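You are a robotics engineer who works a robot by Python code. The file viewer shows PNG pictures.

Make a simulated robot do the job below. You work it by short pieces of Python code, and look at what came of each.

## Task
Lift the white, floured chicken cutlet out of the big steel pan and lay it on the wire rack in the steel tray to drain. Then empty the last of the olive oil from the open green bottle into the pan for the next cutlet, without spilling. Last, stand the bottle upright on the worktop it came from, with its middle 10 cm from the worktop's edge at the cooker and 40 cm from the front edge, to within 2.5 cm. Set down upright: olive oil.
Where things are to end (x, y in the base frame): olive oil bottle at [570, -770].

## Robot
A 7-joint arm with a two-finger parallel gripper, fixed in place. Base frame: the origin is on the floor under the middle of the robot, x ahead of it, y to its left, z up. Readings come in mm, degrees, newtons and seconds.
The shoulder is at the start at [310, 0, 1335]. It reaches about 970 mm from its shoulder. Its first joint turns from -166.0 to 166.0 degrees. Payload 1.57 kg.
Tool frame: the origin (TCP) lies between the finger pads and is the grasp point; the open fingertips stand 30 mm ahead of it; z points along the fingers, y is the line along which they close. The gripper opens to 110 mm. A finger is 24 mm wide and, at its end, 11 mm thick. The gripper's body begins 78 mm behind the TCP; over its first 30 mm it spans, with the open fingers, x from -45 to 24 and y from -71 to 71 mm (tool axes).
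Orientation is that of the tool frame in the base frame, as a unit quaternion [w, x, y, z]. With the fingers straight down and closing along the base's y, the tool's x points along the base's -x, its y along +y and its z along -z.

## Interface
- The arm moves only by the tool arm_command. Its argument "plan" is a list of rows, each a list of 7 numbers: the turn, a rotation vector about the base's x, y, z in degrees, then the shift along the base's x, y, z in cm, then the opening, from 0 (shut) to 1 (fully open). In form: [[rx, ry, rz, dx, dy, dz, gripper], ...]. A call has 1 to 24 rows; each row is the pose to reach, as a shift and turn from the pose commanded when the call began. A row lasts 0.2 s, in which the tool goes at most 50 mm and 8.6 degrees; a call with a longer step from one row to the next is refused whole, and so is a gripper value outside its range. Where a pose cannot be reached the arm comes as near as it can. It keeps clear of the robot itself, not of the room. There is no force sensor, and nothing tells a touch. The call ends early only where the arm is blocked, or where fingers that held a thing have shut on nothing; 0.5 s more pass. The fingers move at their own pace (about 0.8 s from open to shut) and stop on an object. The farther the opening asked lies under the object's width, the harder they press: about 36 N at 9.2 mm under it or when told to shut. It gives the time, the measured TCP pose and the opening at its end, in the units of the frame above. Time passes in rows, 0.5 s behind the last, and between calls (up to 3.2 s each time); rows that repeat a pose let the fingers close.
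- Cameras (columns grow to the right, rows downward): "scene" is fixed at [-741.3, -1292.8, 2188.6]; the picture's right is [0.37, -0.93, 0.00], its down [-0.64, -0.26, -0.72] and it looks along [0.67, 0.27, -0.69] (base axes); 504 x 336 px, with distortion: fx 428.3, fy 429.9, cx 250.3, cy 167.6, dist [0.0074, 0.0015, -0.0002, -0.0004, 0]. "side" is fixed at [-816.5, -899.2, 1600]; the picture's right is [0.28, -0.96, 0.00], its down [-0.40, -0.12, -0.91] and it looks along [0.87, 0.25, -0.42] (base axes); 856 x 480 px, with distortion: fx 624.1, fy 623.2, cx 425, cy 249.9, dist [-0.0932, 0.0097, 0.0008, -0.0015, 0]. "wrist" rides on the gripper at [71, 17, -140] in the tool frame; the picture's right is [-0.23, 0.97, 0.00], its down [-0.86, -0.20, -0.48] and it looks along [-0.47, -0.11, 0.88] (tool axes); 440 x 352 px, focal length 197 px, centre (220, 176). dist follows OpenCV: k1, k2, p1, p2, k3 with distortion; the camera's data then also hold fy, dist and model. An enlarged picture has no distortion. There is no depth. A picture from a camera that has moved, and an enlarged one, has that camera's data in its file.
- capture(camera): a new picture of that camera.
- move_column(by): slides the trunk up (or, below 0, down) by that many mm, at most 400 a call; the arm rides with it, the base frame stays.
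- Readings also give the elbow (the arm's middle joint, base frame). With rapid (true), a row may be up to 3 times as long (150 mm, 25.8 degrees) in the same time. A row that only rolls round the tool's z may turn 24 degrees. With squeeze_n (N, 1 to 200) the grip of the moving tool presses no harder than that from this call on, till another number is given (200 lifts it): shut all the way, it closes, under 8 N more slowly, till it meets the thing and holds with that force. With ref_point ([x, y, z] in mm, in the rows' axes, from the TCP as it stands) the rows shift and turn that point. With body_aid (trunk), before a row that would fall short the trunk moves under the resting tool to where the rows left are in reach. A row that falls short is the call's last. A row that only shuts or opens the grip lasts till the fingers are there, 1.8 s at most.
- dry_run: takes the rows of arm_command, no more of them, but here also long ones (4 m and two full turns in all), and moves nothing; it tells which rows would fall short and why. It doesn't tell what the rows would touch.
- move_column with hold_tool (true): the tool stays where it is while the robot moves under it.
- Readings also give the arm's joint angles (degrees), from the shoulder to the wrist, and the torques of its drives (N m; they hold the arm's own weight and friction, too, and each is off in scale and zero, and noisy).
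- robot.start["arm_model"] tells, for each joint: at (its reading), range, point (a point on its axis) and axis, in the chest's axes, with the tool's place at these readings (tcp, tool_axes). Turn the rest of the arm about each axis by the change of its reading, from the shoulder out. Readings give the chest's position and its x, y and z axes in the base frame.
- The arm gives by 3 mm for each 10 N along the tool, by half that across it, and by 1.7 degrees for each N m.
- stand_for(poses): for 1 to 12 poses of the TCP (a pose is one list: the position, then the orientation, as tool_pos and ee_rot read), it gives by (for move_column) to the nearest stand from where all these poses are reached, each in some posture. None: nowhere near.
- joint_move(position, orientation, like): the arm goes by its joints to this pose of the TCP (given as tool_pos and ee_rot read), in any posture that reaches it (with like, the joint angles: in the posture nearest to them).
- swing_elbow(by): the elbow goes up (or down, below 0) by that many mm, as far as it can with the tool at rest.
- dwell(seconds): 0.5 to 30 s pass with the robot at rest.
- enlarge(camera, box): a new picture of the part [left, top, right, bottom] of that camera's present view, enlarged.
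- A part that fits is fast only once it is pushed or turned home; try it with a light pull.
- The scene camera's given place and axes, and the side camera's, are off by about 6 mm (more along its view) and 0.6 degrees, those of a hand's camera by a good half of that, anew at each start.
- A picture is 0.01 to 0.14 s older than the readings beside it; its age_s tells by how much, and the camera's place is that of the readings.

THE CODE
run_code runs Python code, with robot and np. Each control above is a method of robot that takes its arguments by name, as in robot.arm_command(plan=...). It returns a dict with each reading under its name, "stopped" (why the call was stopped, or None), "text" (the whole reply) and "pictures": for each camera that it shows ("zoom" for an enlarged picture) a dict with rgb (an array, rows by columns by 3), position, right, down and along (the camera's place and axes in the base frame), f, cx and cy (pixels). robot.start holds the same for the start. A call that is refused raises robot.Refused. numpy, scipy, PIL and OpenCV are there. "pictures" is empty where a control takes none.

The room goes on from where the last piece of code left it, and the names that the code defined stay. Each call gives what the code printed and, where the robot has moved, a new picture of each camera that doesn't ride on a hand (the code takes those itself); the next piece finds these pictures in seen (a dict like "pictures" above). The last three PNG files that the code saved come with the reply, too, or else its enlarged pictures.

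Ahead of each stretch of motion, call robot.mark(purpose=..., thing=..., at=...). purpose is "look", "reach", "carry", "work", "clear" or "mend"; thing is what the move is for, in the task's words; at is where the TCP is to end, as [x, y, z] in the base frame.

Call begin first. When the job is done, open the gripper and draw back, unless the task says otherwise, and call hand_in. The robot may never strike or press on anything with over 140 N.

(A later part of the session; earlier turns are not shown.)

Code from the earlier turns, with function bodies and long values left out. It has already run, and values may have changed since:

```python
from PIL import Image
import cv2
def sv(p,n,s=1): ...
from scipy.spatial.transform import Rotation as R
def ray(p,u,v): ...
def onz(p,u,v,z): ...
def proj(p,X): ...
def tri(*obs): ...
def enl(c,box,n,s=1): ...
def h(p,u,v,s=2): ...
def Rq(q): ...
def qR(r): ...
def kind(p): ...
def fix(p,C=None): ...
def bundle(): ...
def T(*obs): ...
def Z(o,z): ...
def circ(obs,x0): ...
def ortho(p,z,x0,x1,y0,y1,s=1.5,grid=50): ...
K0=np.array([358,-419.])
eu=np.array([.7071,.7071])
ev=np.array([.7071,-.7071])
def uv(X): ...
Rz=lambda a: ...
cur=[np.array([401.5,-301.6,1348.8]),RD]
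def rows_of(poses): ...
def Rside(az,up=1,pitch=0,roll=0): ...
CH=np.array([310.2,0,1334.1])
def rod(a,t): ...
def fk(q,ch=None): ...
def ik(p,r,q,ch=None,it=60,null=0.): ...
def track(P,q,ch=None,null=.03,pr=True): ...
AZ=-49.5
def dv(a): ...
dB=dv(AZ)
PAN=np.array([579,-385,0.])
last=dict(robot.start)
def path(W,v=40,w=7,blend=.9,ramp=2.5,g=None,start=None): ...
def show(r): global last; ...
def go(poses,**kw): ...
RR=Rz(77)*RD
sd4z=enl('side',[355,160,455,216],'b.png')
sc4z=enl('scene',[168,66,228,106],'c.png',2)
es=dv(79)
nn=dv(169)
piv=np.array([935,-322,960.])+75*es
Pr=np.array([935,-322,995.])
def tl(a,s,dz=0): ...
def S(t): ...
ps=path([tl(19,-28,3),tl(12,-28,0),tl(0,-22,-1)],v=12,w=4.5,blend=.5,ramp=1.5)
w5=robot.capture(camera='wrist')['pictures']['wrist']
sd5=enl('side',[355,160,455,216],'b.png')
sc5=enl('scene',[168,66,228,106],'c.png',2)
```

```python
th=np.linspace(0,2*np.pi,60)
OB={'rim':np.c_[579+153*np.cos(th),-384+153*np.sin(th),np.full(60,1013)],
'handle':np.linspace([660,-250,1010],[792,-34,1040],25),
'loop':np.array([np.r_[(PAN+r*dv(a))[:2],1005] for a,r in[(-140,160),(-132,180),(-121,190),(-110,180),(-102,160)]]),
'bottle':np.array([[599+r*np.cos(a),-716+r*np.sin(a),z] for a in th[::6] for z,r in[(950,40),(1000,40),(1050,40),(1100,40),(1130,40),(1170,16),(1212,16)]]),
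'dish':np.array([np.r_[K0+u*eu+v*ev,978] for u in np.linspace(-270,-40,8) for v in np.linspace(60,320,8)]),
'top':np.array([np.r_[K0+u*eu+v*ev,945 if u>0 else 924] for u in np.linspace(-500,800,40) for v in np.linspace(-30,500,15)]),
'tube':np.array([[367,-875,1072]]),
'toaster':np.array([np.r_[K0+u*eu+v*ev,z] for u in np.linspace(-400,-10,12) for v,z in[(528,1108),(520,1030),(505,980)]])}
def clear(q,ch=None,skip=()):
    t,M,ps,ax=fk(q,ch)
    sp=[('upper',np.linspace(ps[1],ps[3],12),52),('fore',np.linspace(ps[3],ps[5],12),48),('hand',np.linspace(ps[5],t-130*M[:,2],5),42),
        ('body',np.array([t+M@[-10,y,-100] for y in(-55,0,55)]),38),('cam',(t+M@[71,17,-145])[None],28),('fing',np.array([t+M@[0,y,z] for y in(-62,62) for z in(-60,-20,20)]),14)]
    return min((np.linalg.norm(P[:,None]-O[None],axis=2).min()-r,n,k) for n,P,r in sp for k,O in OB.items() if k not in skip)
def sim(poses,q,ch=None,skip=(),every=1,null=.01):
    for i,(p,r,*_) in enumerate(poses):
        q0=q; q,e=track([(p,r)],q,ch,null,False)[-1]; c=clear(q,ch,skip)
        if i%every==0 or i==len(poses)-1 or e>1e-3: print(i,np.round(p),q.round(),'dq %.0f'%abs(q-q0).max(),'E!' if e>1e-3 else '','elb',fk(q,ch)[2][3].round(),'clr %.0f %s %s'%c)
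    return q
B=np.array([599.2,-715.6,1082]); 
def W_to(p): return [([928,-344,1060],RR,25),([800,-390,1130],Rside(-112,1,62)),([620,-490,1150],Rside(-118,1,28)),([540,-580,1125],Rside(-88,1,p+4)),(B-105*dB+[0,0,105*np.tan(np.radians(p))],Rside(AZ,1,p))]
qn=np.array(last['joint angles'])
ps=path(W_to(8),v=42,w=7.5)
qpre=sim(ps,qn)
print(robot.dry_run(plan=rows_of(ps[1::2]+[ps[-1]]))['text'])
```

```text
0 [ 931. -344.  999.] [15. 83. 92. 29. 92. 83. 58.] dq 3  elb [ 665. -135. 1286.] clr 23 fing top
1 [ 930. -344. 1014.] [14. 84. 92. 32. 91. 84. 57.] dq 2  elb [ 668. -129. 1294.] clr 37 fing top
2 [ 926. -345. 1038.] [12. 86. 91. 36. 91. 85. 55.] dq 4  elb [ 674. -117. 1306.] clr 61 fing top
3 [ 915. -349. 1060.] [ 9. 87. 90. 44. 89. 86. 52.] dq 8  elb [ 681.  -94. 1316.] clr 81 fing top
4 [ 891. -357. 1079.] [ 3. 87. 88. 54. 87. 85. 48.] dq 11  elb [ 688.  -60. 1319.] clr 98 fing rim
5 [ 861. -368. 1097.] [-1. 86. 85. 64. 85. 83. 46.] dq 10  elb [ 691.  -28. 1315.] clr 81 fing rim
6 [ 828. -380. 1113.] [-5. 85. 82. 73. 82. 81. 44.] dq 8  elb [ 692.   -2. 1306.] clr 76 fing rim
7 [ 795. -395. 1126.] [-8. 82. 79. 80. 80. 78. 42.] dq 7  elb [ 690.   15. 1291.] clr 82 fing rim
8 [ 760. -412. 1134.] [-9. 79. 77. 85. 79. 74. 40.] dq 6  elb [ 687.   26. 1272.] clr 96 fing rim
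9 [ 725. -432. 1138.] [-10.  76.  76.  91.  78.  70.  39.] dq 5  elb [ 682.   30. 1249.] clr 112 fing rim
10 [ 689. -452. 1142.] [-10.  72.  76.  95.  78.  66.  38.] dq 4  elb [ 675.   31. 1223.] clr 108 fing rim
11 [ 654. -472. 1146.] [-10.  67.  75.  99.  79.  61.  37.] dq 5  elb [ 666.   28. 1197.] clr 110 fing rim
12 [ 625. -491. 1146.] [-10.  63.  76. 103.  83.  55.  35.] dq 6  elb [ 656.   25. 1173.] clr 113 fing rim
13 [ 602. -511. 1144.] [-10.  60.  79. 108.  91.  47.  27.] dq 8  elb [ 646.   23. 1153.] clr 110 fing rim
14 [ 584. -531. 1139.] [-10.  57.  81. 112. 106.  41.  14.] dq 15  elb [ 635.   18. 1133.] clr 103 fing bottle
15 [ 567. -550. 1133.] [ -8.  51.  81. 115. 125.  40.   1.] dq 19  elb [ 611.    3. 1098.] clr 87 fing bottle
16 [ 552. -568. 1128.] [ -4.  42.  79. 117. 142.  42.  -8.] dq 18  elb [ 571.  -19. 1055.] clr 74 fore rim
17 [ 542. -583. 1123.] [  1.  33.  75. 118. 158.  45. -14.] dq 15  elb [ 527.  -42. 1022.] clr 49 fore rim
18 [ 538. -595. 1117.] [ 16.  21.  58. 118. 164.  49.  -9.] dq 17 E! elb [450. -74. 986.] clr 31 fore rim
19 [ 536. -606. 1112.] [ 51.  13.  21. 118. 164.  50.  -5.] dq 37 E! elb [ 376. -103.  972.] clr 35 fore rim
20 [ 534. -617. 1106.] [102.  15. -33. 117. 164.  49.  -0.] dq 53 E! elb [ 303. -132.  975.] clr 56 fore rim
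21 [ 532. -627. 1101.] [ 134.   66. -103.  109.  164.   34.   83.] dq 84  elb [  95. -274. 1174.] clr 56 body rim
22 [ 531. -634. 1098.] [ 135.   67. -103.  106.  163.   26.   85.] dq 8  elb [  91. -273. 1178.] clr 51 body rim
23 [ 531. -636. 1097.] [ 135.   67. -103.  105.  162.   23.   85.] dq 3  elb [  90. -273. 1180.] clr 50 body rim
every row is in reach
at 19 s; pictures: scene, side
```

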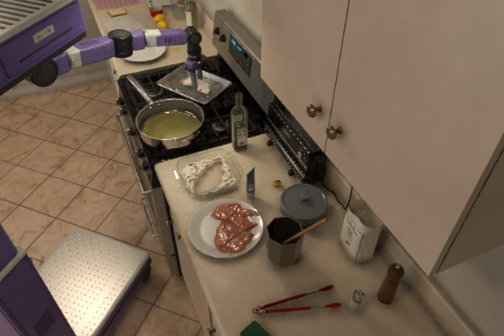

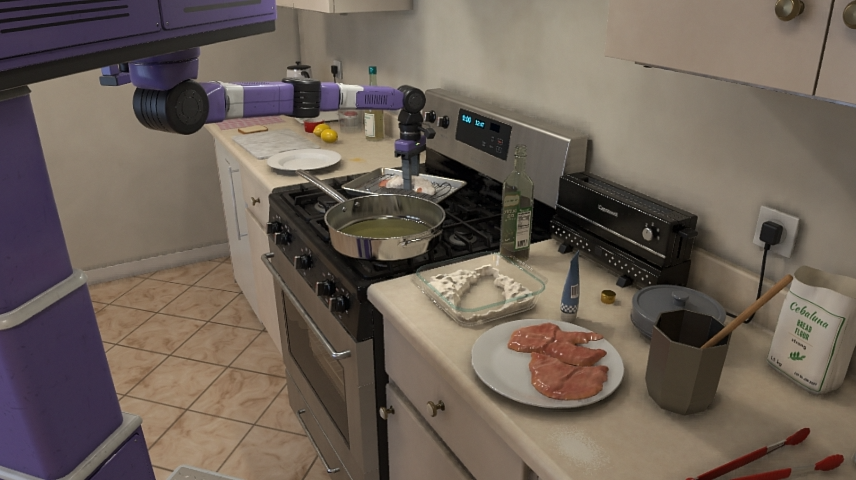

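```python
HM=1211.5
def Rb(az,tilt):
    return R.from_rotvec(-np.radians(tilt)*dv(az))*Rz(az-AZ)
def mouth_pose(Mo,az,tilt,RG,hm):
    r=Rb(az,tilt); return (np.array(Mo,float)-r.apply([0,0,hm]),r*RG)
def pour_plan(az,RG,B):
    hm=HM-B[2]; m=dv(az+90); C=PAN-20*m
    a=[(B+[0,0,60],RG,25),mouth_pose(C-170*m+70*dv(az)+[0,0,1290],(az+AZ)/2,20,RG,hm),mouth_pose(C-20*m+[0,0,1190],az,65,RG,hm),mouth_pose(C+[0,0,1115],az,88,RG,hm)]
    b=[mouth_pose(C+[0,0,1075],az,102,RG,hm),mouth_pose(C+[0,0,1040],az,118,RG,hm),mouth_pose(C+[0,0,1030],az,145,RG,hm)]
    return a,b
RG=Rside(AZ); pre=B-105*dB
for name,q,dz in(('A',[35,63,97,78,30,-69,77],0),('Ahigh',[43,83,125,78,9,-77,54],0),('Ahigh+100',[43,83,125,78,9,-77,54],100),('B',[114,75,-113,78,119,31,144],0),('mid',[97,31,-33,78,62,-20,136],100)):
    ch=CH+[0,0,dz]; q,e=ik(pre,RG,q,ch); print(name,q,e)
    a,b=pour_plan(-49.5,RG,B)
    Tg=np.array([570,-770,B[2]])
    q=sim([(B,RG)]+a+b+b[-2::-1]+a[:0:-1]+[(Tg+[0,0,60],RG),(Tg,RG),(Tg-120*dB+[0,0,20],RG)],q,ch,skip=('bottle',))
```

```text
467. -480. 1102.] [ -4.  28. 114. 130.  55. -77.  13.] dq 15  elb [479. -21. 992.] clr 15 fing rim
10 [ 465. -482. 1110.] [ -1.  30. 112. 130.  54. -80.  27.] dq 14  elb [491. -33. 999.] clr 16 body rim
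11 [ 459. -487. 1135.] [  7.  34. 106. 132.  51. -86.  51.] dq 24  elb [ 509.  -61. 1013.] clr 34 body rim
12 [ 446. -590. 1168.] [ 32.  48.  89. 118.  39. -93.  89.] dq 37  elb [ 532. -184. 1083.] clr 35 upper rim
13 [ 570. -770. 1142.] [ 44.  63.  82.  73.  28. -66.  89.] dq 45  elb [ 528. -266. 1167.] clr 90 fore rim
14 [ 570. -770. 1082.] [ 46.  60.  84.  66.  34. -63.  82.] dq 7  elb [ 510. -265. 1145.] clr 42 fore rim
15 [ 492. -679. 1102.] [ 37.  53.  89.  94.  36. -81.  93.] dq 28  elb [ 530. -215. 1107.] clr 44 fore rim
Ahigh [ 39.7  84.6 125.7 100.2  10.1 -95.1  56.1] 1.9594502169796373e-05
0 [ 599. -716. 1082.] [ 42.  83. 123.  79.  10. -77.  55.] dq 21  elb [ 567. -276. 1270.] clr 32 fore loop
1 [ 599. -716. 1142.] [ 40.  89. 119.  86.   6. -78.  60.] dq 6  elb [ 582. -268. 1307.] clr 90 fore rim
2 [ 446. -590. 1168.] [  39.   82.  112.  118.   12. -110.   54.] dq 32  elb [ 581. -263. 1269.] clr 94 body rim
3 [ 459. -487. 1135.] [  22.   65.  116.  132.   35. -111.   25.] dq 29  elb [ 610. -160. 1158.] clr 34 body rim
4 [ 465. -482. 1110.] [  16.   56.  116.  130.   43. -103.    7.] dq 18  elb [ 595. -114. 1106.] clr 16 body rim
5 [ 467. -480. 1102.] [ 12.  51. 116. 130.  47. -98.  -4.] dq 11  elb [ 581.  -91. 1081.] clr 15 fing rim
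6 [ 477. -472. 1101.] [  6.  47. 117. 131.  49. -93. -16.] dq 13  elb [ 571.  -61. 1061.] clr 21 fing rim
7 [ 507. -446. 1136.] [ -5.  43. 115. 138.  47. -85. -35.] dq 18  elb [ 561.  -10. 1046.] clr 47 cam rim
8 [ 477. -472. 1101.] [  5.  45. 116. 131.  50. -91. -15.] dq 20  elb [ 563.  -55. 1052.] clr 21 fing rim
9 [ 467. -480. 1102.] [  9.  47. 115. 130.  49. -95.  -1.] dq 14  elb [ 568.  -77. 1062.] clr 15 fing rim
10 [ 465. -482. 1110.] [ 12.  50. 114. 130.  47. -97.  13.] dq 13  elb [ 577.  -91. 1076.] clr 16 body rim
11 [ 459. -487. 1135.] [  17.   54.  112.  132.   42. -103.   35.] dq 22  elb [ 588. -122. 1102.] clr 34 body rim
12 [ 446. -590. 1168.] [  34.   67.  102.  118.   26. -104.   71.] dq 36  elb [ 577. -226. 1180.] clr 94 body rim
13 [ 570. -770. 1142.] [ 45.  74.  99.  73.  17. -71.  76.] dq 45  elb [ 544. -283. 1227.] clr 97 fing toaster
14 [ 570. -770. 1082.] [ 47.  70. 101.  66.  22. -69.  71.] dq 7  elb [ 525. -285. 1196.] clr 54 fore loop
15 [ 492. -679. 1102.] [ 39.  68. 104.  94.  24. -89.  79.] dq 28  elb [ 557. -249. 1182.] clr 52 body loop
Ahigh+100 [ 43.4  74.2 130.5  86.7  15.9 -92.3  50.2] 8.1609428826775e-06
0 [ 599. -716. 1082.] [ 48.  73. 127.  64.  16. -74.  48.] dq 23  elb [ 528. -284. 1300.] clr 32 fore loop
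1 [ 599. -716. 1142.] [ 44.  79. 124.  74.  13. -76.  53.] dq 10  elb [ 555. -278. 1339.] clr 90 fore rim
2 [ 446. -590. 1168.] [  40.   72.  119.  108.   21. -107.   49.] dq 34  elb [ 563. -254. 1300.] clr 94 body rim
3 [ 459. -487. 1135.] [  20.   57.  125.  120.   44. -105.   17.] dq 33  elb [ 589. -136. 1210.] clr 34 body rim
4 [ 465. -482. 1110.] [ 13.  50. 125. 117.  50. -97.  -4.] dq 20  elb [ 573.  -94. 1173.] clr 16 body rim
5 [ 467. -480. 1102.] [  9.  46. 125. 116.  54. -93. -16.] dq 12  elb [ 562.  -73. 1156.] clr 15 fing rim
6 [ 477. -472. 1101.] [  4.  44. 126. 117.  56. -89. -30.] dq 14  elb [ 556.  -47. 1145.] clr 21 fing rim
7 [ 507. -446. 1136.] [ -8.  44. 128. 125.  56. -83. -51.] dq 21  elb [ 562.    5. 1146.] clr 47 cam rim
8 [ 477. -472. 1101.] [  2.  43. 126. 117.  57. -87. -29.] dq 22  elb [ 550.  -40. 1139.] clr 21 fing rim
9 [ 467. -480. 1102.] [  7.  43. 125. 116.  56. -90. -14.] dq 15  elb [ 551.  -59. 1143.] clr 15 fing rim
10 [ 465. -482. 1110.] [  9.  45. 124. 117.  54. -92.   0.] dq 14  elb [ 558.  -70. 1152.] clr 16 body rim
11 [ 459. -487. 1135.] [ 13.  49. 122. 120.  50. -97.  24.] dq 24  elb [ 569.  -94. 1169.] clr 34 body rim
12 [ 446. -590. 1168.] [ 33.  58. 108. 108.  36. -98.  65.] dq 41  elb [ 556. -201. 1221.] clr 94 body rim
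13 [ 570. -770. 1142.] [ 49.  66. 101.  60.  26. -67.  67.] dq 48  elb [ 507. -286. 1274.] clr 97 fing toaster
14 [ 570. -770. 1082.] [ 55.  61. 102.  47.  30. -63.  59.] dq 13  elb [ 470. -292. 1246.] clr 57 body dish
15 [ 492. -679. 1102.] [ 42.  59. 106.  81.  32. -84.  71.] dq 35  elb [ 524. -240. 1227.] clr 52 body loop
B [ 128.8   77.5 -118.4  100.1  123.1   36.9  134.2] 3.215381247172655e-05
0 [ 599. -716. 1082.] [ 115.   74. -110.   79.  121.   29.  140.] dq 21  elb [ 191. -345. 1218.] clr 32 fore loop
1 [ 599. -716. 1142.] [ 116.   81. -109.   86.  132.   29.  134.] dq 12  elb [ 177. -352. 1262.] clr 90 fore rim
2 [ 446. -590. 1168.] [ 143.   92. -119.  118.  126.   37.  117.] dq 32  elb [  26. -258. 1327.] clr 94 body rim
3 [ 459. -487. 1135.] [ 138.   97. -135.  132.  125.   59.   69.] dq 48  elb [  41. -273. 1353.] clr 34 body rim
4 [ 465. -482. 1110.] [ 134.   96. -140.  130.  123.   65.   48.] dq 21  elb [  61. -292. 1346.] clr 16 body rim
5 [ 467. -480. 1102.] [ 132.   96. -142.  130.  123.   67.   35.] dq 13  elb [  71. -300. 1345.] clr 15 fing rim
6 [ 477. -472. 1101.] [ 129.   96. -144.  131.  124.   70.   18.] dq 17  elb [  85. -311. 1348.] clr 21 fing rim
7 [ 507. -446. 1136.] [ 123.  101. -143.  138.  131.   78.  -12.] dq 30  elb [ 120. -330. 1378.] clr 47 cam rim
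8 [ 477. -472. 1101.] [ 133.   93. -140.  131.  123.   66.   15.] dq 27  elb [  66. -296. 1328.] clr 21 fing rim
9 [ 467. -480. 1102.] [ 138.   91. -137.  130.  122.   60.   30.] dq 15  elb [  44. -276. 1315.] clr 15 fing rim
10 [ 465. -482. 1110.] [ 141.   89. -134.  130.  123.   56.   41.] dq 11  elb [  30. -261. 1305.] clr 16 body rim
11 [ 459. -487. 1135.] [ 146.   88. -128.  132.  126.   49.   60.] dq 19  elb [  10. -236. 1298.] clr 34 body rim
12 [ 446. -590. 1168.] [ 148.   80. -110.  118.  134.   26.   99.] dq 40  elb [  11. -227. 1253.] clr 94 body rim
13 [ 570. -770. 1142.] [116.  65. -85.  73. 129.   6. 115.] dq 45  elb [ 192. -328. 1175.] clr 97 fing toaster
14 [ 570. -770. 1082.] [110.  50. -65.  66. 117.  -5. 107.] dq 20  elb [ 237. -294. 1100.] clr 57 body dish
15 [ 492. -679. 1102.] [136.  62. -98.  94. 126.  12. 116.] dq 33  elb [  94. -257. 1150.] clr 52 body loop
mid [113.5  14.5 -39.7  86.7  82.2 -25.2 108.8] 3.472244682574142e-06
0 [ 599. -716. 1082.] [ 95.  30. -32.  64. 106. -16.  89.] dq 24  elb [ 312. -218. 1120.] clr 32 fore loop
1 [ 599. -716. 1142.] [105.  34. -48.  74.  75. -12. 130.] dq 41  elb [ 278. -232. 1132.] clr 85 fore rim
2 [ 446. -590. 1168.] [137.  10. -49. 108.  68. -42. 108.] dq 34  elb [ 264.  -83. 1063.] clr 94 body rim
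3 [ 459. -487. 1135.] [138. -13. -39. 120.  67. -56.  49.] dq 59  elb [ 369.   22. 1057.] clr 34 body rim
4 [ 465. -482. 1110.] [133. -15. -35. 117.  70. -54.  21.] dq 28  elb [ 370.   33. 1058.] clr 16 body rim
5 [ 467. -480. 1102.] [131. -15. -33. 116.  71. -53.   5.] dq 16  elb [ 368.   37. 1058.] clr 15 fing rim
6 [ 477. -472. 1101.] [128. -16. -31. 117.  71. -51. -11.] dq 16  elb [ 370.   47. 1059.] clr 21 fing rim
7 [ 507. -446. 1136.] [122. -19. -31. 125.  63. -49. -30.] dq 19  elb [ 375.   70. 1064.] clr 47 cam rim
8 [ 477. -472. 1101.] [125. -16. -29. 117.  71. -50. -10.] dq 20  elb [ 364.   47. 1058.] clr 21 fing rim
9 [ 467. -480. 1102.] [125. -14. -29. 116.  72. -51.   6.] dq 16  elb [ 359.   38. 1057.] clr 15 fing rim
10 [ 465. -482. 1110.] [125. -13. -29. 117.  71. -51.  22.] dq 16  elb [ 357.   35. 1056.] clr 16 body rim
11 [ 459. -487. 1135.] [126. -11. -29. 120.  68. -53.  51.] dq 29  elb [ 350.   25. 1054.] clr 34 body rim
12 [ 446. -590. 1168.] [122.   8. -32. 108.  67. -45. 106.] dq 56  elb [ 282.  -82. 1062.] clr 94 body rim
13 [ 570. -770. 1142.] [ 94.  38. -28.  60.  96. -21. 101.] dq 48  elb [ 308. -261. 1155.] clr 97 fing toaster
14 [ 570. -770. 1082.] [ 87.  38. -16.  47. 112. -27.  76.] dq 25  elb [ 334. -262. 1157.] clr 57 body dish
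15 [ 492. -679. 1102.] [109.  20. -30.  81.  85. -31. 107.] dq 35  elb [ 275. -159. 1088.] clr 52 body loop
at 19 s; pictures: none, as the robot has not moved
```

```python
ch=CH+[0,0,95]; PIT=8; RG=Rside(AZ,1,PIT); zG=RG.apply([0,0,1])
def jsim(q0,q1,ch,pr=False):
    qs=np.linspace(q0,q1,21); ts=np.array([fk(q,ch)[0] for q in qs]); d=ts[-1]-ts[0]; d/=np.linalg.norm(d)
    dev=np.linalg.norm(np.cross(ts-ts[0],d),axis=1).max()
    if pr:
        for q,t in zip(qs[::2],ts[::2]): print(t.round(),uv(t).round(),fk(q,ch)[2][3].round(),clear(q,ch))
    return 'len %.0f dev %.0f zmin %.0f'%(np.linalg.norm(np.diff(ts,axis=0),axis=1).sum(),dev,ts[:,2].min()),min(clear(q,ch) for q in qs)
for pre in(B-120*zG,B-150*zG+[0,0,50]):
    qp,e=ik(pre,RG,[40,76,128,87,15,-92,50],ch); print('pre',pre,qp,e,fk(qp,ch)[2][3])
    print('direct',jsim(qn,qp,ch))
    for mid,az,pt in[([700,-380,1150],-115,55),([620,-400,1150],-120,45),([560,-400,1150],-120,45),([620,-450,1160],-120,30),([560,-500,1160],-110,15),([620,-380,1150],-100,60),([700,-330,1150],-100,70)]:
        qm,e=track([(mid,Rside(az,1,pt))],qn,ch,.01,False)[-1]
        print(mid,az,pt,qm.round(),jsim(qm,qp,ch))
```

```text
pre [ 522.  -625.2 1098.7] [ 39.7  78.1 126.4  96.7   8.7 -91.   55.9] 6.118286635807443e-07 [ 573.9 -258.6 1329.8]
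direct ('len 753 dev 184 zmin 1089', (np.float64(-7.920895341189516), 'fing', 'bottle'))
[700, -380, 1150] -115 55 [-17.  72.  85. 100.  87.  69.  37.] ('len 497 dev 111 zmin 1099', (np.float64(-8.566824831369514), 'fing', 'bottle'))
[620, -400, 1150] -120 45 [-20.  65.  86. 109.  87.  64.  37.] ('len 448 dev 119 zmin 1099', (np.float64(11.03828034337516), 'fing', 'bottle'))
[560, -400, 1150] -120 45 [-20.  64.  90. 119.  94.  61.  27.] ('len 455 dev 148 zmin 1099', (np.float64(26.227867390925013), 'fing', 'bottle'))
[620, -450, 1160] -120 30 [-16.  56.  81. 101.  80.  59.  49.] ('len 399 dev 108 zmin 1098', (np.float64(6.271526638952), 'fing', 'bottle'))
[560, -500, 1160] -110 15 [-18.  44.  87. 109.  92.  40.  42.] ('len 321 dev 105 zmin 1093', (np.float64(29.723748042755297), 'fing', 'bottle'))
[620, -380, 1150] -100 60 [-18.  75.  91. 120. 104.  67.  -2.] ('len 537 dev 164 zmin 1099', (np.float64(24.64651803429247), 'fing', 'bottle'))
[700, -330, 1150] -100 70 [-19.  80.  90. 110.  96.  74.  10.] ('len 560 dev 122 zmin 1099', (np.float64(2.771299525945569), 'fing', 'bottle'))
pre [ 502.7 -602.6 1152.9] [ 37.6  82.6 123.4 107.8   5.8 -97.5  59.5] 2.113964219731785e-05 [ 587.9 -254.  1360.5]
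direct ('len 801 dev 202 zmin 1094', (np.float64(-9.473775021747498), 'fing', 'bottle'))
[700, -380, 1150] -115 55 [-17.  72.  85. 100.  87.  69.  37.] ('len 511 dev 101 zmin 1150', (np.float64(34.043839982463446), 'fing', 'bottle'))
[620, -400, 1150] -120 45 [-20.  65.  86. 109.  87.  64.  37.] ('len 456 dev 102 zmin 1150', (np.float64(45.59420873960589), 'fing', 'bottle'))
[560, -400, 1150] -120 45 [-20.  64.  90. 119.  94.  61.  27.] ('len 459 dev 137 zmin 1150', (np.float64(56.00725641031595), 'fing', 'bottle'))
[620, -450, 1160] -120 30 [-16.  56.  81. 101.  80.  59.  49.] ('len 408 dev 95 zmin 1153', (np.float64(37.85334069993638), 'fing', 'bottle'))
[560, -500, 1160] -110 15 [-18.  44.  87. 109.  92.  40.  42.] ('len 319 dev 89 zmin 1149', (np.float64(47.8409705736025), 'fing', 'bottle'))
[620, -380, 1150] -100 60 [-18.  75.  91. 120. 104.  67.  -2.] ('len 549 dev 148 zmin 1150', (np.float64(58.40395898461294), 'fing', 'bottle'))
[700, -330, 1150] -100 70 [-19.  80.  90. 110.  96.  74.  10.] ('len 573 dev 106 zmin 1150', (np.float64(50.534533258571116), 'fing', 'bottle'))
at 19 s; pictures: none, as the robot has not moved
```

```python
robot.mark(purpose='clear',thing='floured chicken cutlet',at=[930,-344,1090])
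p=cur[0].copy()
go([(p,cur[1],1.0)])
r=robot.move_column(by=95); show(r); print(r['text'])
cur[0]=cur[0]+[0,0,95]
w6=robot.capture(camera='wrist')['pictures']['wrist']; sv(w6,'a.png',2)
sd6=enl('side',[345,150,475,223],'b.png')
sc6=enl('scene',[155,58,235,111],'c.png',2)
```

```text
{'stopped': None, 'clock': 19.7, 'tool_pos': [929.6, -344.3, 995.4], 'ee_rot': [-0.001, -0.622, 0.783, 0.0], 'finger_gap': 109.9, 'joint angles': [14.0, 82.9, 92.3, 31.7, 91.6, 82.7, 57.1], 'joint torques': [-0.23, 29.24, -6.2, -0.77, -0.02, 0.0, -0.33], 'elbow': [667.3, -126.2, 1286.6], 'chest position': [311.9, -0.7, 1330.5]}
{'stopped': None, 'clock': 21.4, 'tool_pos': [928.8, -345.2, 1090.3], 'ee_rot': [-0.001, -0.622, 0.783, 0.0], 'finger_gap': 109.9, 'joint angles': [13.8, 82.4, 91.0, 32.0, 93.1, 82.9, 56.9], 'joint torques': [-0.04, 28.99, -5.91, -0.56, -0.11, 0.14, -0.38], 'elbow': [665.3, -127.6, 1378.5], 'chest position': [310.6, -0.4, 1428.8]}
clock: 21.4
tool_pos: [928.8, -345.2, 1090.3]
ee_rot: [-0.001, -0.622, 0.783, 0.0]
finger_gap: 109.9
joint angles: [13.8, 82.4, 91.0, 32.0, 93.1, 82.9, 56.9]
joint torques: [-0.04, 28.99, -5.91, -0.56, -0.11, 0.14, -0.38]
elbow: [665.3, -127.6, 1378.5]
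trunk travel left (down, up): [-605.0, 5.0]
chest position: [310.6, -0.4, 1428.8]
chest axes: [[1.0, 0.0, -0.0008], [0.0, 1.0, 0.0004], [0.0008, -0.0004, 1.0]]
b.png (479, 856, 3) 4066.8 526.0 654.6
c.png (332, 504, 3) 2695.6 599.8 686.4
at 21 s; pictures: scene, side, a.png, b.png, c.png
```

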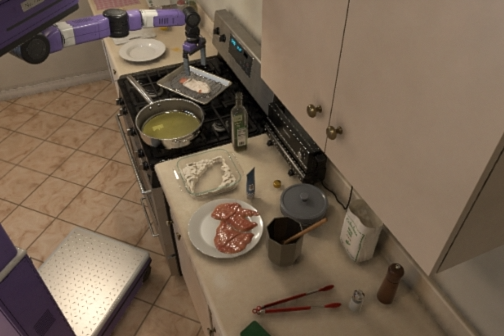

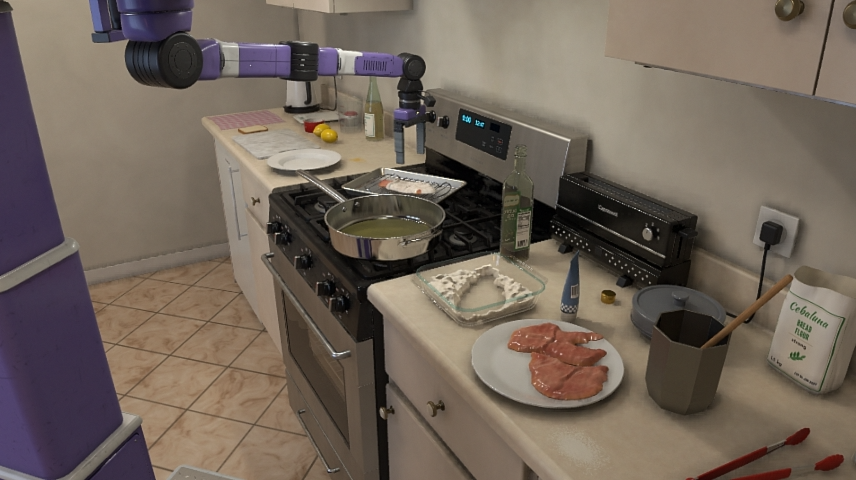

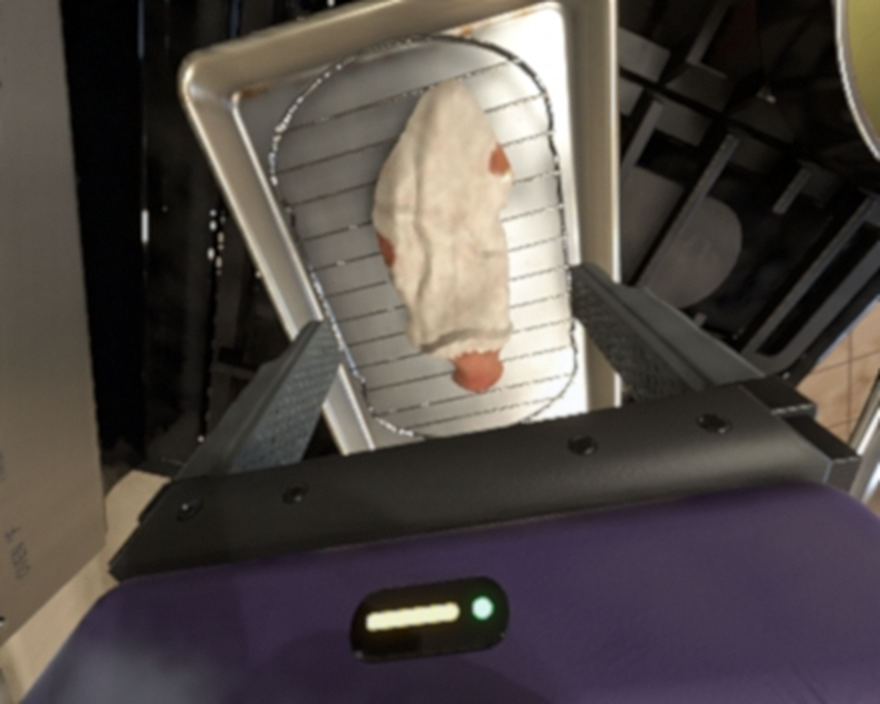

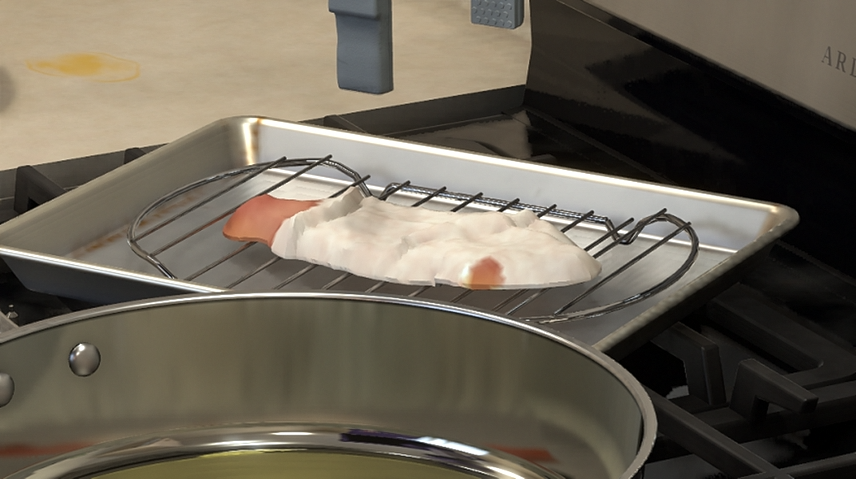

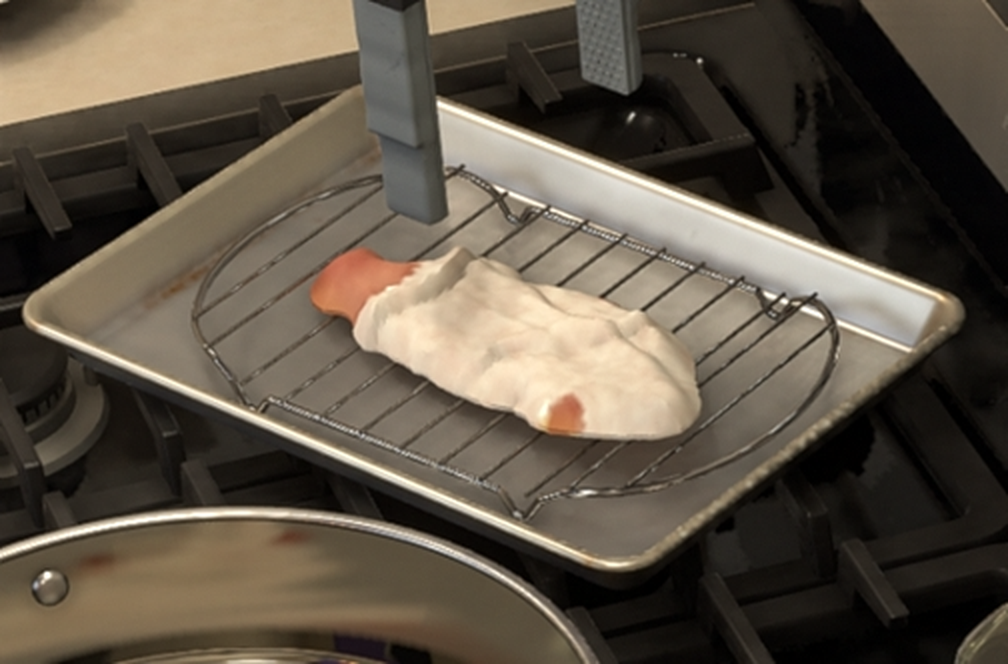

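```python
ch=np.array(last['chest position'])
pre=B-150*zG+[0,0,45]
robot.mark(purpose='reach',thing='olive oil bottle',at=B.round().tolist())
ps=path([([670,-340,1150],Rside(-103,1,66))],v=42,ramp=2)
print(len(ps),robot.dry_run(plan=rows_of(ps))['text'])
go(ps)
qn=np.array(last['joint angles']); ch=np.array(last['chest position'])
qp,e=ik(pre,RG,[38,80,122,107,8,-97,60],ch); print(pre,qp,e)
print(jsim(qn,qp,ch,True))
```

```text
8 every row is in reach
{'stopped': None, 'clock': 23.7, 'tool_pos': [668.4, -339.5, 1152.2], 'ee_rot': [-0.162, -0.61, 0.765, -0.129], 'finger_gap': 109.9, 'joint angles': [-20.6, 76.3, 88.3, 114.6, 97.6, 73.7, 10.1], 'joint torques': [0.44, 19.12, -10.9, 0.92, -0.19, -0.46, -0.31], 'elbow': [668.2, 94.9, 1342.8], 'chest position': [311.5, 1.0, 1430.3]}
[ 502.7 -602.6 1147.9] [ 37.1  80.7 122.6 107.    7.5 -97.1  60.9] 2.507386328207108e-09
[ 669. -337. 1155.] [ 277.  162. 1155.] [ 672.   96. 1342.] (np.float64(109.43735931531849), 'fing', 'rim')
[ 593. -417. 1169.] [ 167.  165. 1169.] [ 679.   60. 1343.] (np.float64(134.2410334269912), 'fing', 'rim')
[ 526. -481. 1197.] [  75.  162. 1197.] [ 684.   23. 1343.] (np.float64(149.058493285812), 'fing', 'bottle')
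[ 476. -532. 1228.] [   3.  163. 1228.] [ 684.  -15. 1344.] (np.float64(130.34275247058497), 'fing', 'bottle')
[ 446. -576. 1253.] [ -49.  173. 1253.] [ 681.  -52. 1345.] (np.float64(117.05608635321624), 'fing', 'bottle')
[ 435. -613. 1264.] [ -82.  192. 1264.] [ 674.  -88. 1345.] (np.float64(106.70506937843459), 'fing', 'bottle')
[ 439. -641. 1258.] [-100.  214. 1258.] [ 663. -124. 1346.] (np.float64(88.98682002897338), 'fing', 'bottle')
[ 452. -657. 1235.] [-102.  235. 1235.] [ 649. -158. 1347.] (np.float64(67.84726480688674), 'fing', 'bottle')
[ 469. -656. 1203.] [ -89.  247. 1203.] [ 632. -190. 1348.] (np.float64(56.816533386544606), 'fing', 'bottle')
[ 487. -638. 1171.] [ -63.  246. 1171.] [ 612. -221. 1349.] (np.float64(53.422377823770276), 'fing', 'bottle')
[ 503. -603. 1148.] [ -28.  232. 1148.] [ 589. -250. 1350.] (np.float64(90.54314710606391), 'fing', 'bottle')
('len 568 dev 128 zmin 1148', (np.float64(51.45343597093384), 'fing', 'bottle'))
at 24 s; pictures: scene, side
```

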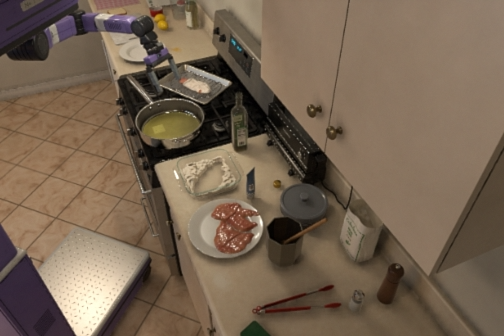

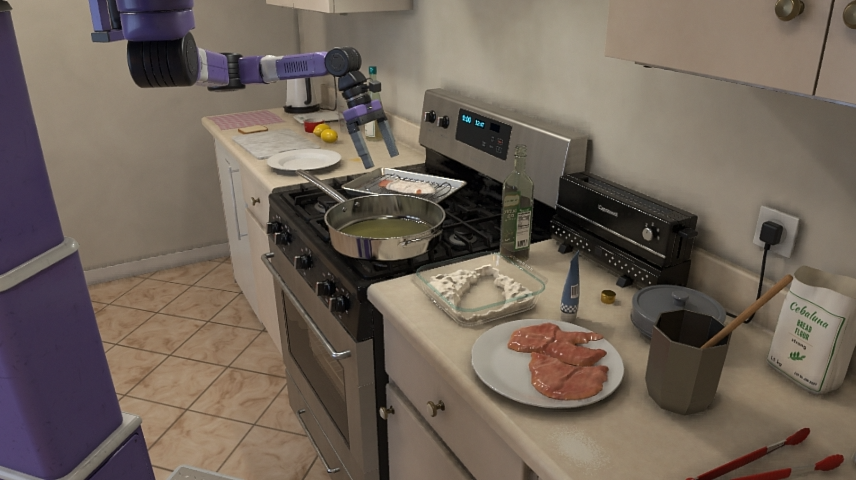

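```python
r=robot.joint_move(position=pre.tolist(),orientation=[float(a) for a in qR(RG)],like=qp.tolist()); show(r)
cur[0]=pre.copy(); cur[1]=RG
print(np.degrees((Rq(r['ee_rot'])*RG.inv()).as_rotvec()))
w7=robot.capture(camera='wrist')['pictures']['wrist']
def box_lines(c,az=AZ,z0=924.5,z1=1130,hw=32):
    a,b=dv(az),dv(az+90); cs=[np.r_[c[:2],0]+hw*(i*a+j*b) for i,j in[(1,1),(1,-1),(-1,-1),(-1,1)]]
    L=[(k+[0,0,z0],k+[0,0,z1]) for k in cs]+[(cs[i]+[0,0,z0],cs[i-1]+[0,0,z0]) for i in range(4)]+[(np.r_[c[:2],1130],np.r_[c[:2],1211.5])]
    return L
def overlay(p,L,n,s=2):
    im=cv2.resize(np.asarray(p['rgb']).astype(np.uint8),None,fx=s,fy=s,interpolation=cv2.INTER_CUBIC)
    for a,b in L:
        u=((proj(fix(p),[a,b])+.5)*s-.5).round().astype(int); cv2.line(im,tuple(map(int,u[0])),tuple(map(int,u[1])),(255,0,0),1)
    Image.fromarray(im).save(n)
overlay(w7,box_lines(B),'a.png')
```

```text
{'stopped': None, 'clock': 29.3, 'tool_pos': [502.2, -602.0, 1146.8], 'ee_rot': [0.277, 0.686, -0.316, 0.594], 'finger_gap': 109.9, 'joint angles': [35.7, 79.3, 121.2, 107.7, 9.3, -96.8, 62.8], 'joint torques': [-0.15, 21.38, -9.51, 1.48, 1.12, -0.46, -0.31], 'elbow': [593.8, -238.6, 1341.9], 'chest position': [310.4, -0.6, 1429.6]}
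[-0.1  0.3 -0.2]
at 29 s; pictures: scene, side, a.png
```

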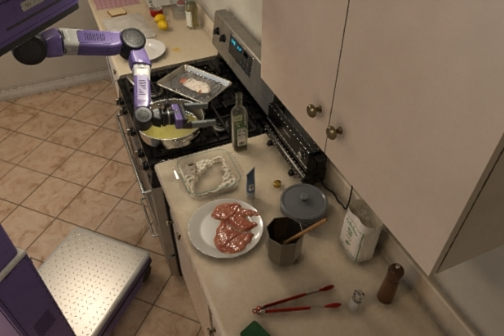

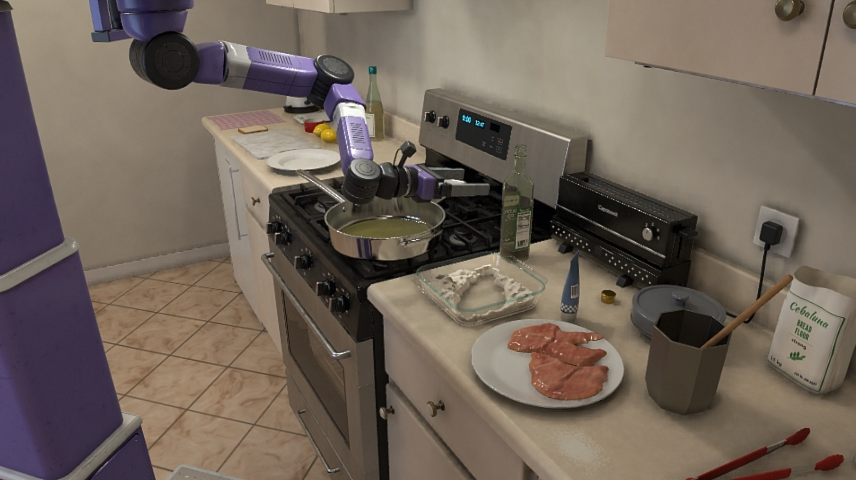

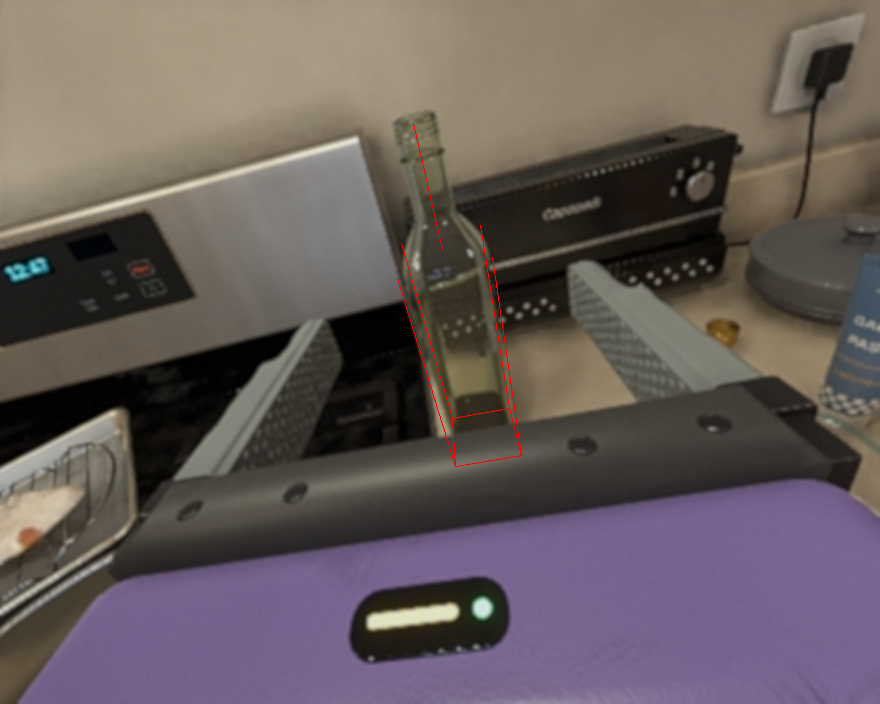

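```python
B=np.array([598.8,-716.2,1078])
ps=path([(B-70*zG+[0,0,5],RG),(B,RG,22)],v=32,ramp=2)
sim(ps,np.array(last['joint angles']),ch,skip=('bottle',),every=3)
print(robot.dry_run(plan=rows_of(ps))['text'])
ps+=[(B,RG,1),(B,RG,0)]
go(ps,squeeze_n=45)
w8=robot.capture(camera='wrist')['pictures']['wrist']; overlay(w8,box_lines(B),'a.png')
sd8=robot.enlarge(camera='side',box=[370,135,610,275])['pictures']['zoom']; overlay(sd8,box_lines(B),'b.png',1)
```

```text
0 [ 507. -608. 1143.] [ 36.  79. 121. 105.   9. -96.  63.] dq 2  elb [ 590. -244. 1337.] clr 96 body rim
3 [ 554. -664. 1097.] [ 39.  75. 121.  87.  12. -82.  60.] dq 7  elb [ 573. -252. 1312.] clr 52 body rim
6 [ 595. -712. 1079.] [ 43.  73. 119.  71.  12. -70.  58.] dq 5  elb [ 551. -267. 1299.] clr 56 body rim
7 [ 599. -716. 1078.] [ 43.  72. 119.  69.  12. -69.  58.] dq 2  elb [ 548. -268. 1298.] clr 58 body rim
every row is in reach
{'stopped': None, 'clock': 32.6, 'tool_pos': [600.0, -715.7, 1076.7], 'ee_rot': [0.275, 0.685, -0.317, 0.596], 'finger_gap': 61.6, 'joint angles': [43.4, 73.8, 121.0, 70.2, 10.9, -69.4, 56.6], 'joint torques': [0.03, 25.44, -8.2, -1.58, 1.28, -0.88, -0.29], 'elbow': [547.4, -271.3, 1303.4], 'chest position': [310.4, -0.9, 1429.2]}
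at 33 s; pictures: scene, side, a.png, b.png
```

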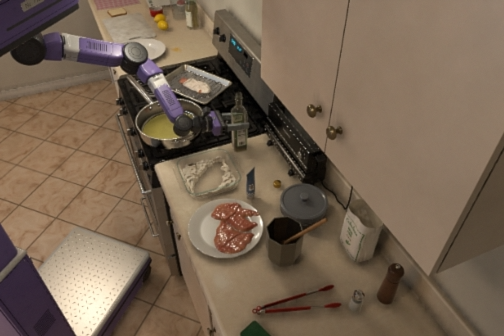

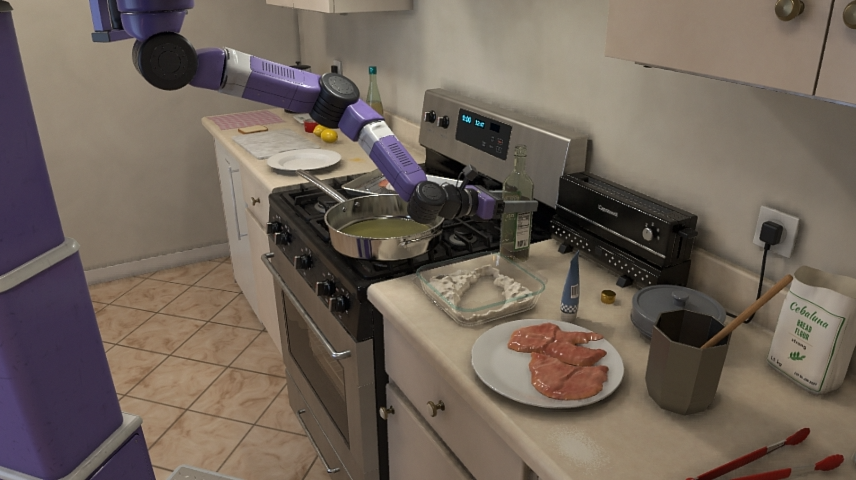

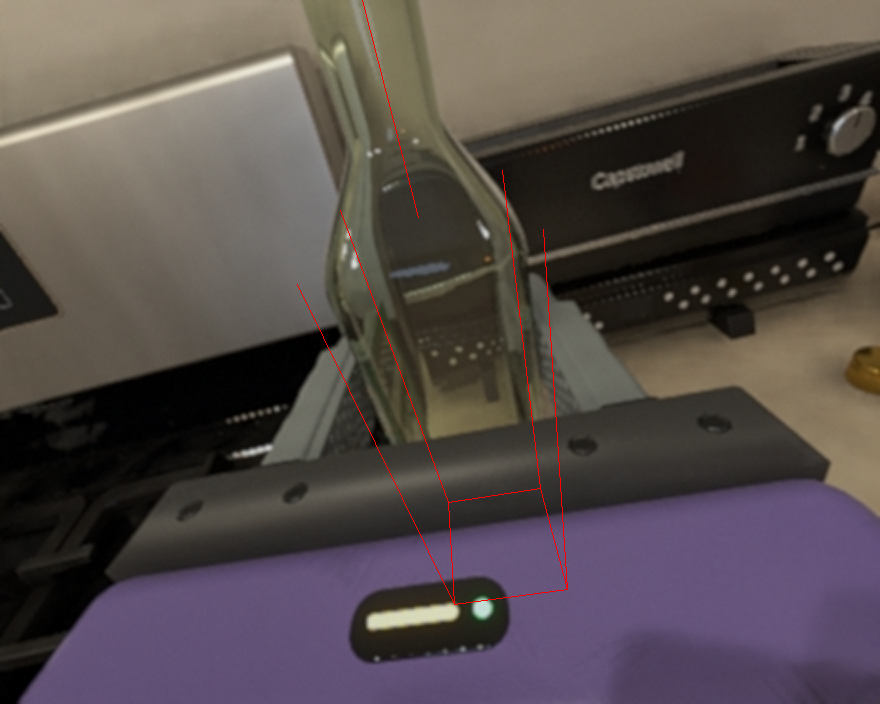

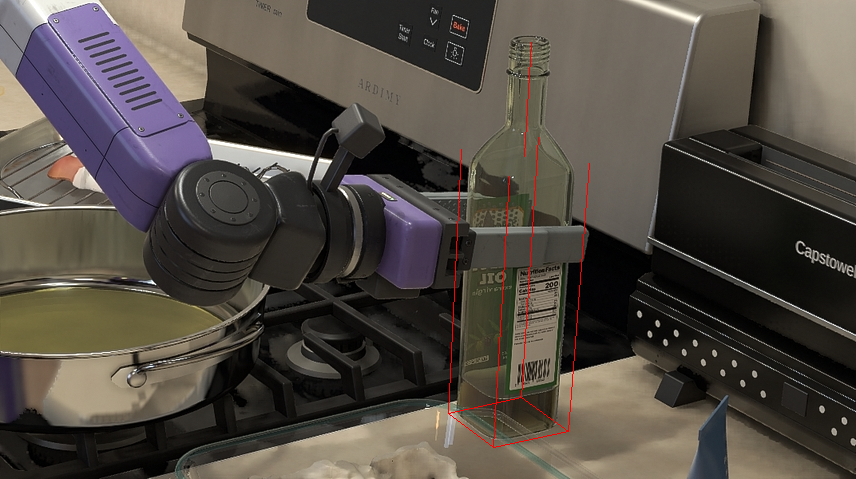

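```python
bax=RG.inv().apply([0,0,1]); HB=1076.7-924.5; hm=HM-1076.7
def clear(q,ch=None,skip=()):
    t,M,ps,ax=fk(q,ch)
    sp=[('upper',np.linspace(ps[1],ps[3],12),52),('fore',np.linspace(ps[3],ps[5],12),50),('hand',np.linspace(ps[5],t-130*M[:,2],5),42),
        ('body',np.array([t+M@[-10,y,-100] for y in(-45,0,45)]),38),('cam',(t+M@[71,17,-145])[None],28),('fing',np.array([t+M@[0,y,z] for y in(-40,40) for z in(-60,-20,20)]),14),
        ('btl',np.array([t+M@bax*s for s in np.linspace(-HB+15,60,10)]),42)]
    return min((np.linalg.norm(P[:,None]-O[None],axis=2).min()-r,n,k) for n,P,r in sp for k,O in OB.items() if k not in skip)
azp=-53; m=dv(azp+90); C=PAN-22*m
MP=lambda z,t,back=0: mouth_pose(C-back*m+[0,0,z],azp,t,RG,hm)
Wa=[(B+[0,0,40],RG,20),(B+[-5,8,100],RG,30),(np.array([500,-575,1180]),Rb(-51,22)*RG),MP(1205,60,25),MP(1135,80)]
pa=path(Wa,v=30,w=6,ramp=2.5); print(len(pa))
q=sim(pa,np.array(last['joint angles']),ch,skip=('bottle',),every=2)
Wb=[MP(1100,90),MP(1070,101),MP(1035,118),MP(1020,132),MP(1015,148)]
q=sim(Wb,q,ch,skip=('bottle',))
Tg=np.array([570,-770,1078.])
Wc=[MP(1045,118),MP(1135,80),MP(1205,60,25),(np.array([495,-590,1180]),Rb(-51,22)*RG),(Tg+[0,0,90],RG),(Tg,RG)]
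q=sim(Wc,q,ch,skip=('bottle',))
print(robot.dry_run(plan=rows_of([(a[0],a[1],0) for a in Wa+Wb+Wc]))['text'])
```

```text
22
0 [ 599. -716. 1082.] [ 44.  74. 120.  70.  11. -69.  57.] dq 1  elb [ 549. -272. 1306.] clr -19 btl top
2 [ 598. -715. 1116.] [ 42.  77. 119.  75.   9. -71.  60.] dq 3  elb [ 563. -268. 1326.] clr 10 btl top
4 [ 591. -705. 1162.] [ 38.  81. 116.  84.   6. -75.  63.] dq 5  elb [ 583. -258. 1354.] clr 24 btl dish
6 [ 565. -668. 1178.] [ 34.  81. 115.  96.   8. -81.  61.] dq 6  elb [ 602. -235. 1354.] clr 22 btl dish
8 [ 532. -620. 1179.] [ 29.  78. 115. 107.  13. -88.  57.] dq 6  elb [ 616. -210. 1334.] clr 30 btl dish
10 [ 502. -577. 1177.] [ 26.  73. 115. 116.  18. -93.  52.] dq 4  elb [ 622. -185. 1307.] clr 32 btl dish
12 [ 483. -545. 1166.] [ 21.  68. 117. 121.  26. -94.  45.] dq 4  elb [ 622. -157. 1273.] clr 33 btl dish
14 [ 467. -517. 1153.] [ 17.  63. 121. 125.  34. -93.  37.] dq 4  elb [ 618. -126. 1240.] clr 39 btl dish
16 [ 453. -492. 1140.] [ 12.  58. 125. 126.  41. -91.  28.] dq 5  elb [ 610.  -94. 1210.] clr 47 btl dish
18 [ 452. -481. 1125.] [  7.  54. 128. 125.  47. -86.  17.] dq 6  elb [ 601.  -67. 1190.] clr 36 body rim
20 [ 455. -478. 1113.] [  4.  52. 129. 123.  51. -83.   7.] dq 4  elb [ 593.  -49. 1177.] clr 23 body rim
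21 [ 455. -478. 1112.] [  4.  51. 129. 123.  52. -82.   5.] dq 1  elb [ 592.  -47. 1175.] clr 21 body rim
0 [ 454. -479. 1100.] [  2.  48. 130. 120.  56. -79.  -5.] dq 10  elb [ 579.  -36. 1160.] clr 14 body rim
1 [ 456. -478. 1096.] [ -1.  46. 131. 119.  60. -77. -16.] dq 11  elb [ 569.  -23. 1149.] clr 14 body rim
2 [ 466. -470. 1098.] [ -6.  44. 132. 118.  64. -74. -33.] dq 17  elb [ 561.   -2. 1140.] clr 18 body rim
3 [ 481. -459. 1110.] [-10.  44. 133. 120.  66. -72. -47.] dq 13  elb [ 559.   18. 1139.] clr 23 cam rim
4 [ 504. -441. 1129.] [-16.  45. 134. 123.  67. -70. -62.] dq 15  elb [ 559.   45. 1142.] clr 23 cam rim
0 [ 466. -470. 1108.] [ -6.  44. 131. 120.  63. -73. -32.] dq 30  elb [ 560.    1. 1139.] clr 26 body rim
1 [ 455. -478. 1112.] [  1.  49. 129. 123.  53. -80.   7.] dq 39  elb [ 583.  -35. 1164.] clr 21 body rim
2 [ 448. -484. 1138.] [  7.  52. 125. 127.  45. -86.  30.] dq 23  elb [ 594.  -64. 1181.] clr 49 btl dish
3 [ 495 -590 1180] [ 24.  64. 108. 114.  23. -89.  64.] dq 33  elb [ 605. -170. 1255.] clr 33 btl dish
4 [ 570. -770. 1168.] [ 46.  72. 101.  68.  11. -67.  75.] dq 46  elb [ 533. -286. 1306.] clr 53 btl dish
5 [ 570. -770. 1078.] [ 52.  65. 103.  54.  18. -61.  66.] dq 14  elb [ 491. -291. 1261.] clr -21 btl top
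every row is in reach
at 33 s; pictures: scene, side
```

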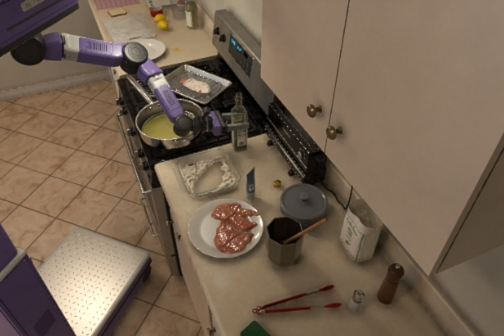

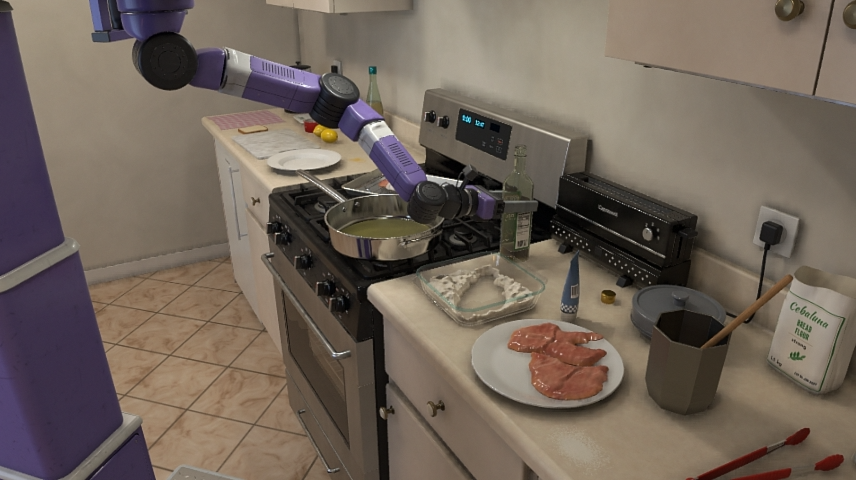

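```python
Wa=[(B+[0,0,40],RG,20),(B+[-3,5,108],RG,30),(np.array([500,-575,1190]),Rb(-51,22)*RG),MP(1212,60,25),MP(1142,80)]
pa=path(Wa,v=30,w=6,ramp=2.5); print(len(pa))
robot.mark(purpose='carry',thing='olive oil bottle',at=Wa[-1][0].round().tolist())
go(pa)
def bl():
    t=np.array(last['tool_pos']); r=Rq(last['ee_rot'])*RG.inv(); g=np.array([600,-715.7,1076.7])
    return [(t+r.apply(a-g),t+r.apply(b-g)) for a,b in box_lines(B)]
def looks(ov=True):
    w=robot.capture(camera='wrist')['pictures']['wrist']; sv(w,'a.png',2)
    sd=robot.enlarge(camera='side',box=[290,130,550,280])['pictures']['zoom']; overlay(sd,bl()[4:] if ov else [],'b.png',1)
    sc=robot.enlarge(camera='scene',box=[110,75,260,175])['pictures']['zoom']; overlay(sc,bl()[4:] if ov else [],'c.png',2)
looks()
```

```text
22
{'stopped': None, 'clock': 37.6, 'tool_pos': [455.5, -477.5, 1118.0], 'ee_rot': [0.658, 0.706, 0.119, 0.233], 'finger_gap': 61.6, 'joint angles': [9.5, 57.9, 130.7, 124.6, 48.1, -89.3, 1.2], 'joint torques': [-0.22, 15.49, -9.14, 5.96, 2.1, -0.26, -0.5], 'elbow': [611.1, -80.1, 1204.5], 'chest position': [311.9, -0.9, 1428.0]}
at 38 s; pictures: scene, side, a.png, b.png, c.png
```

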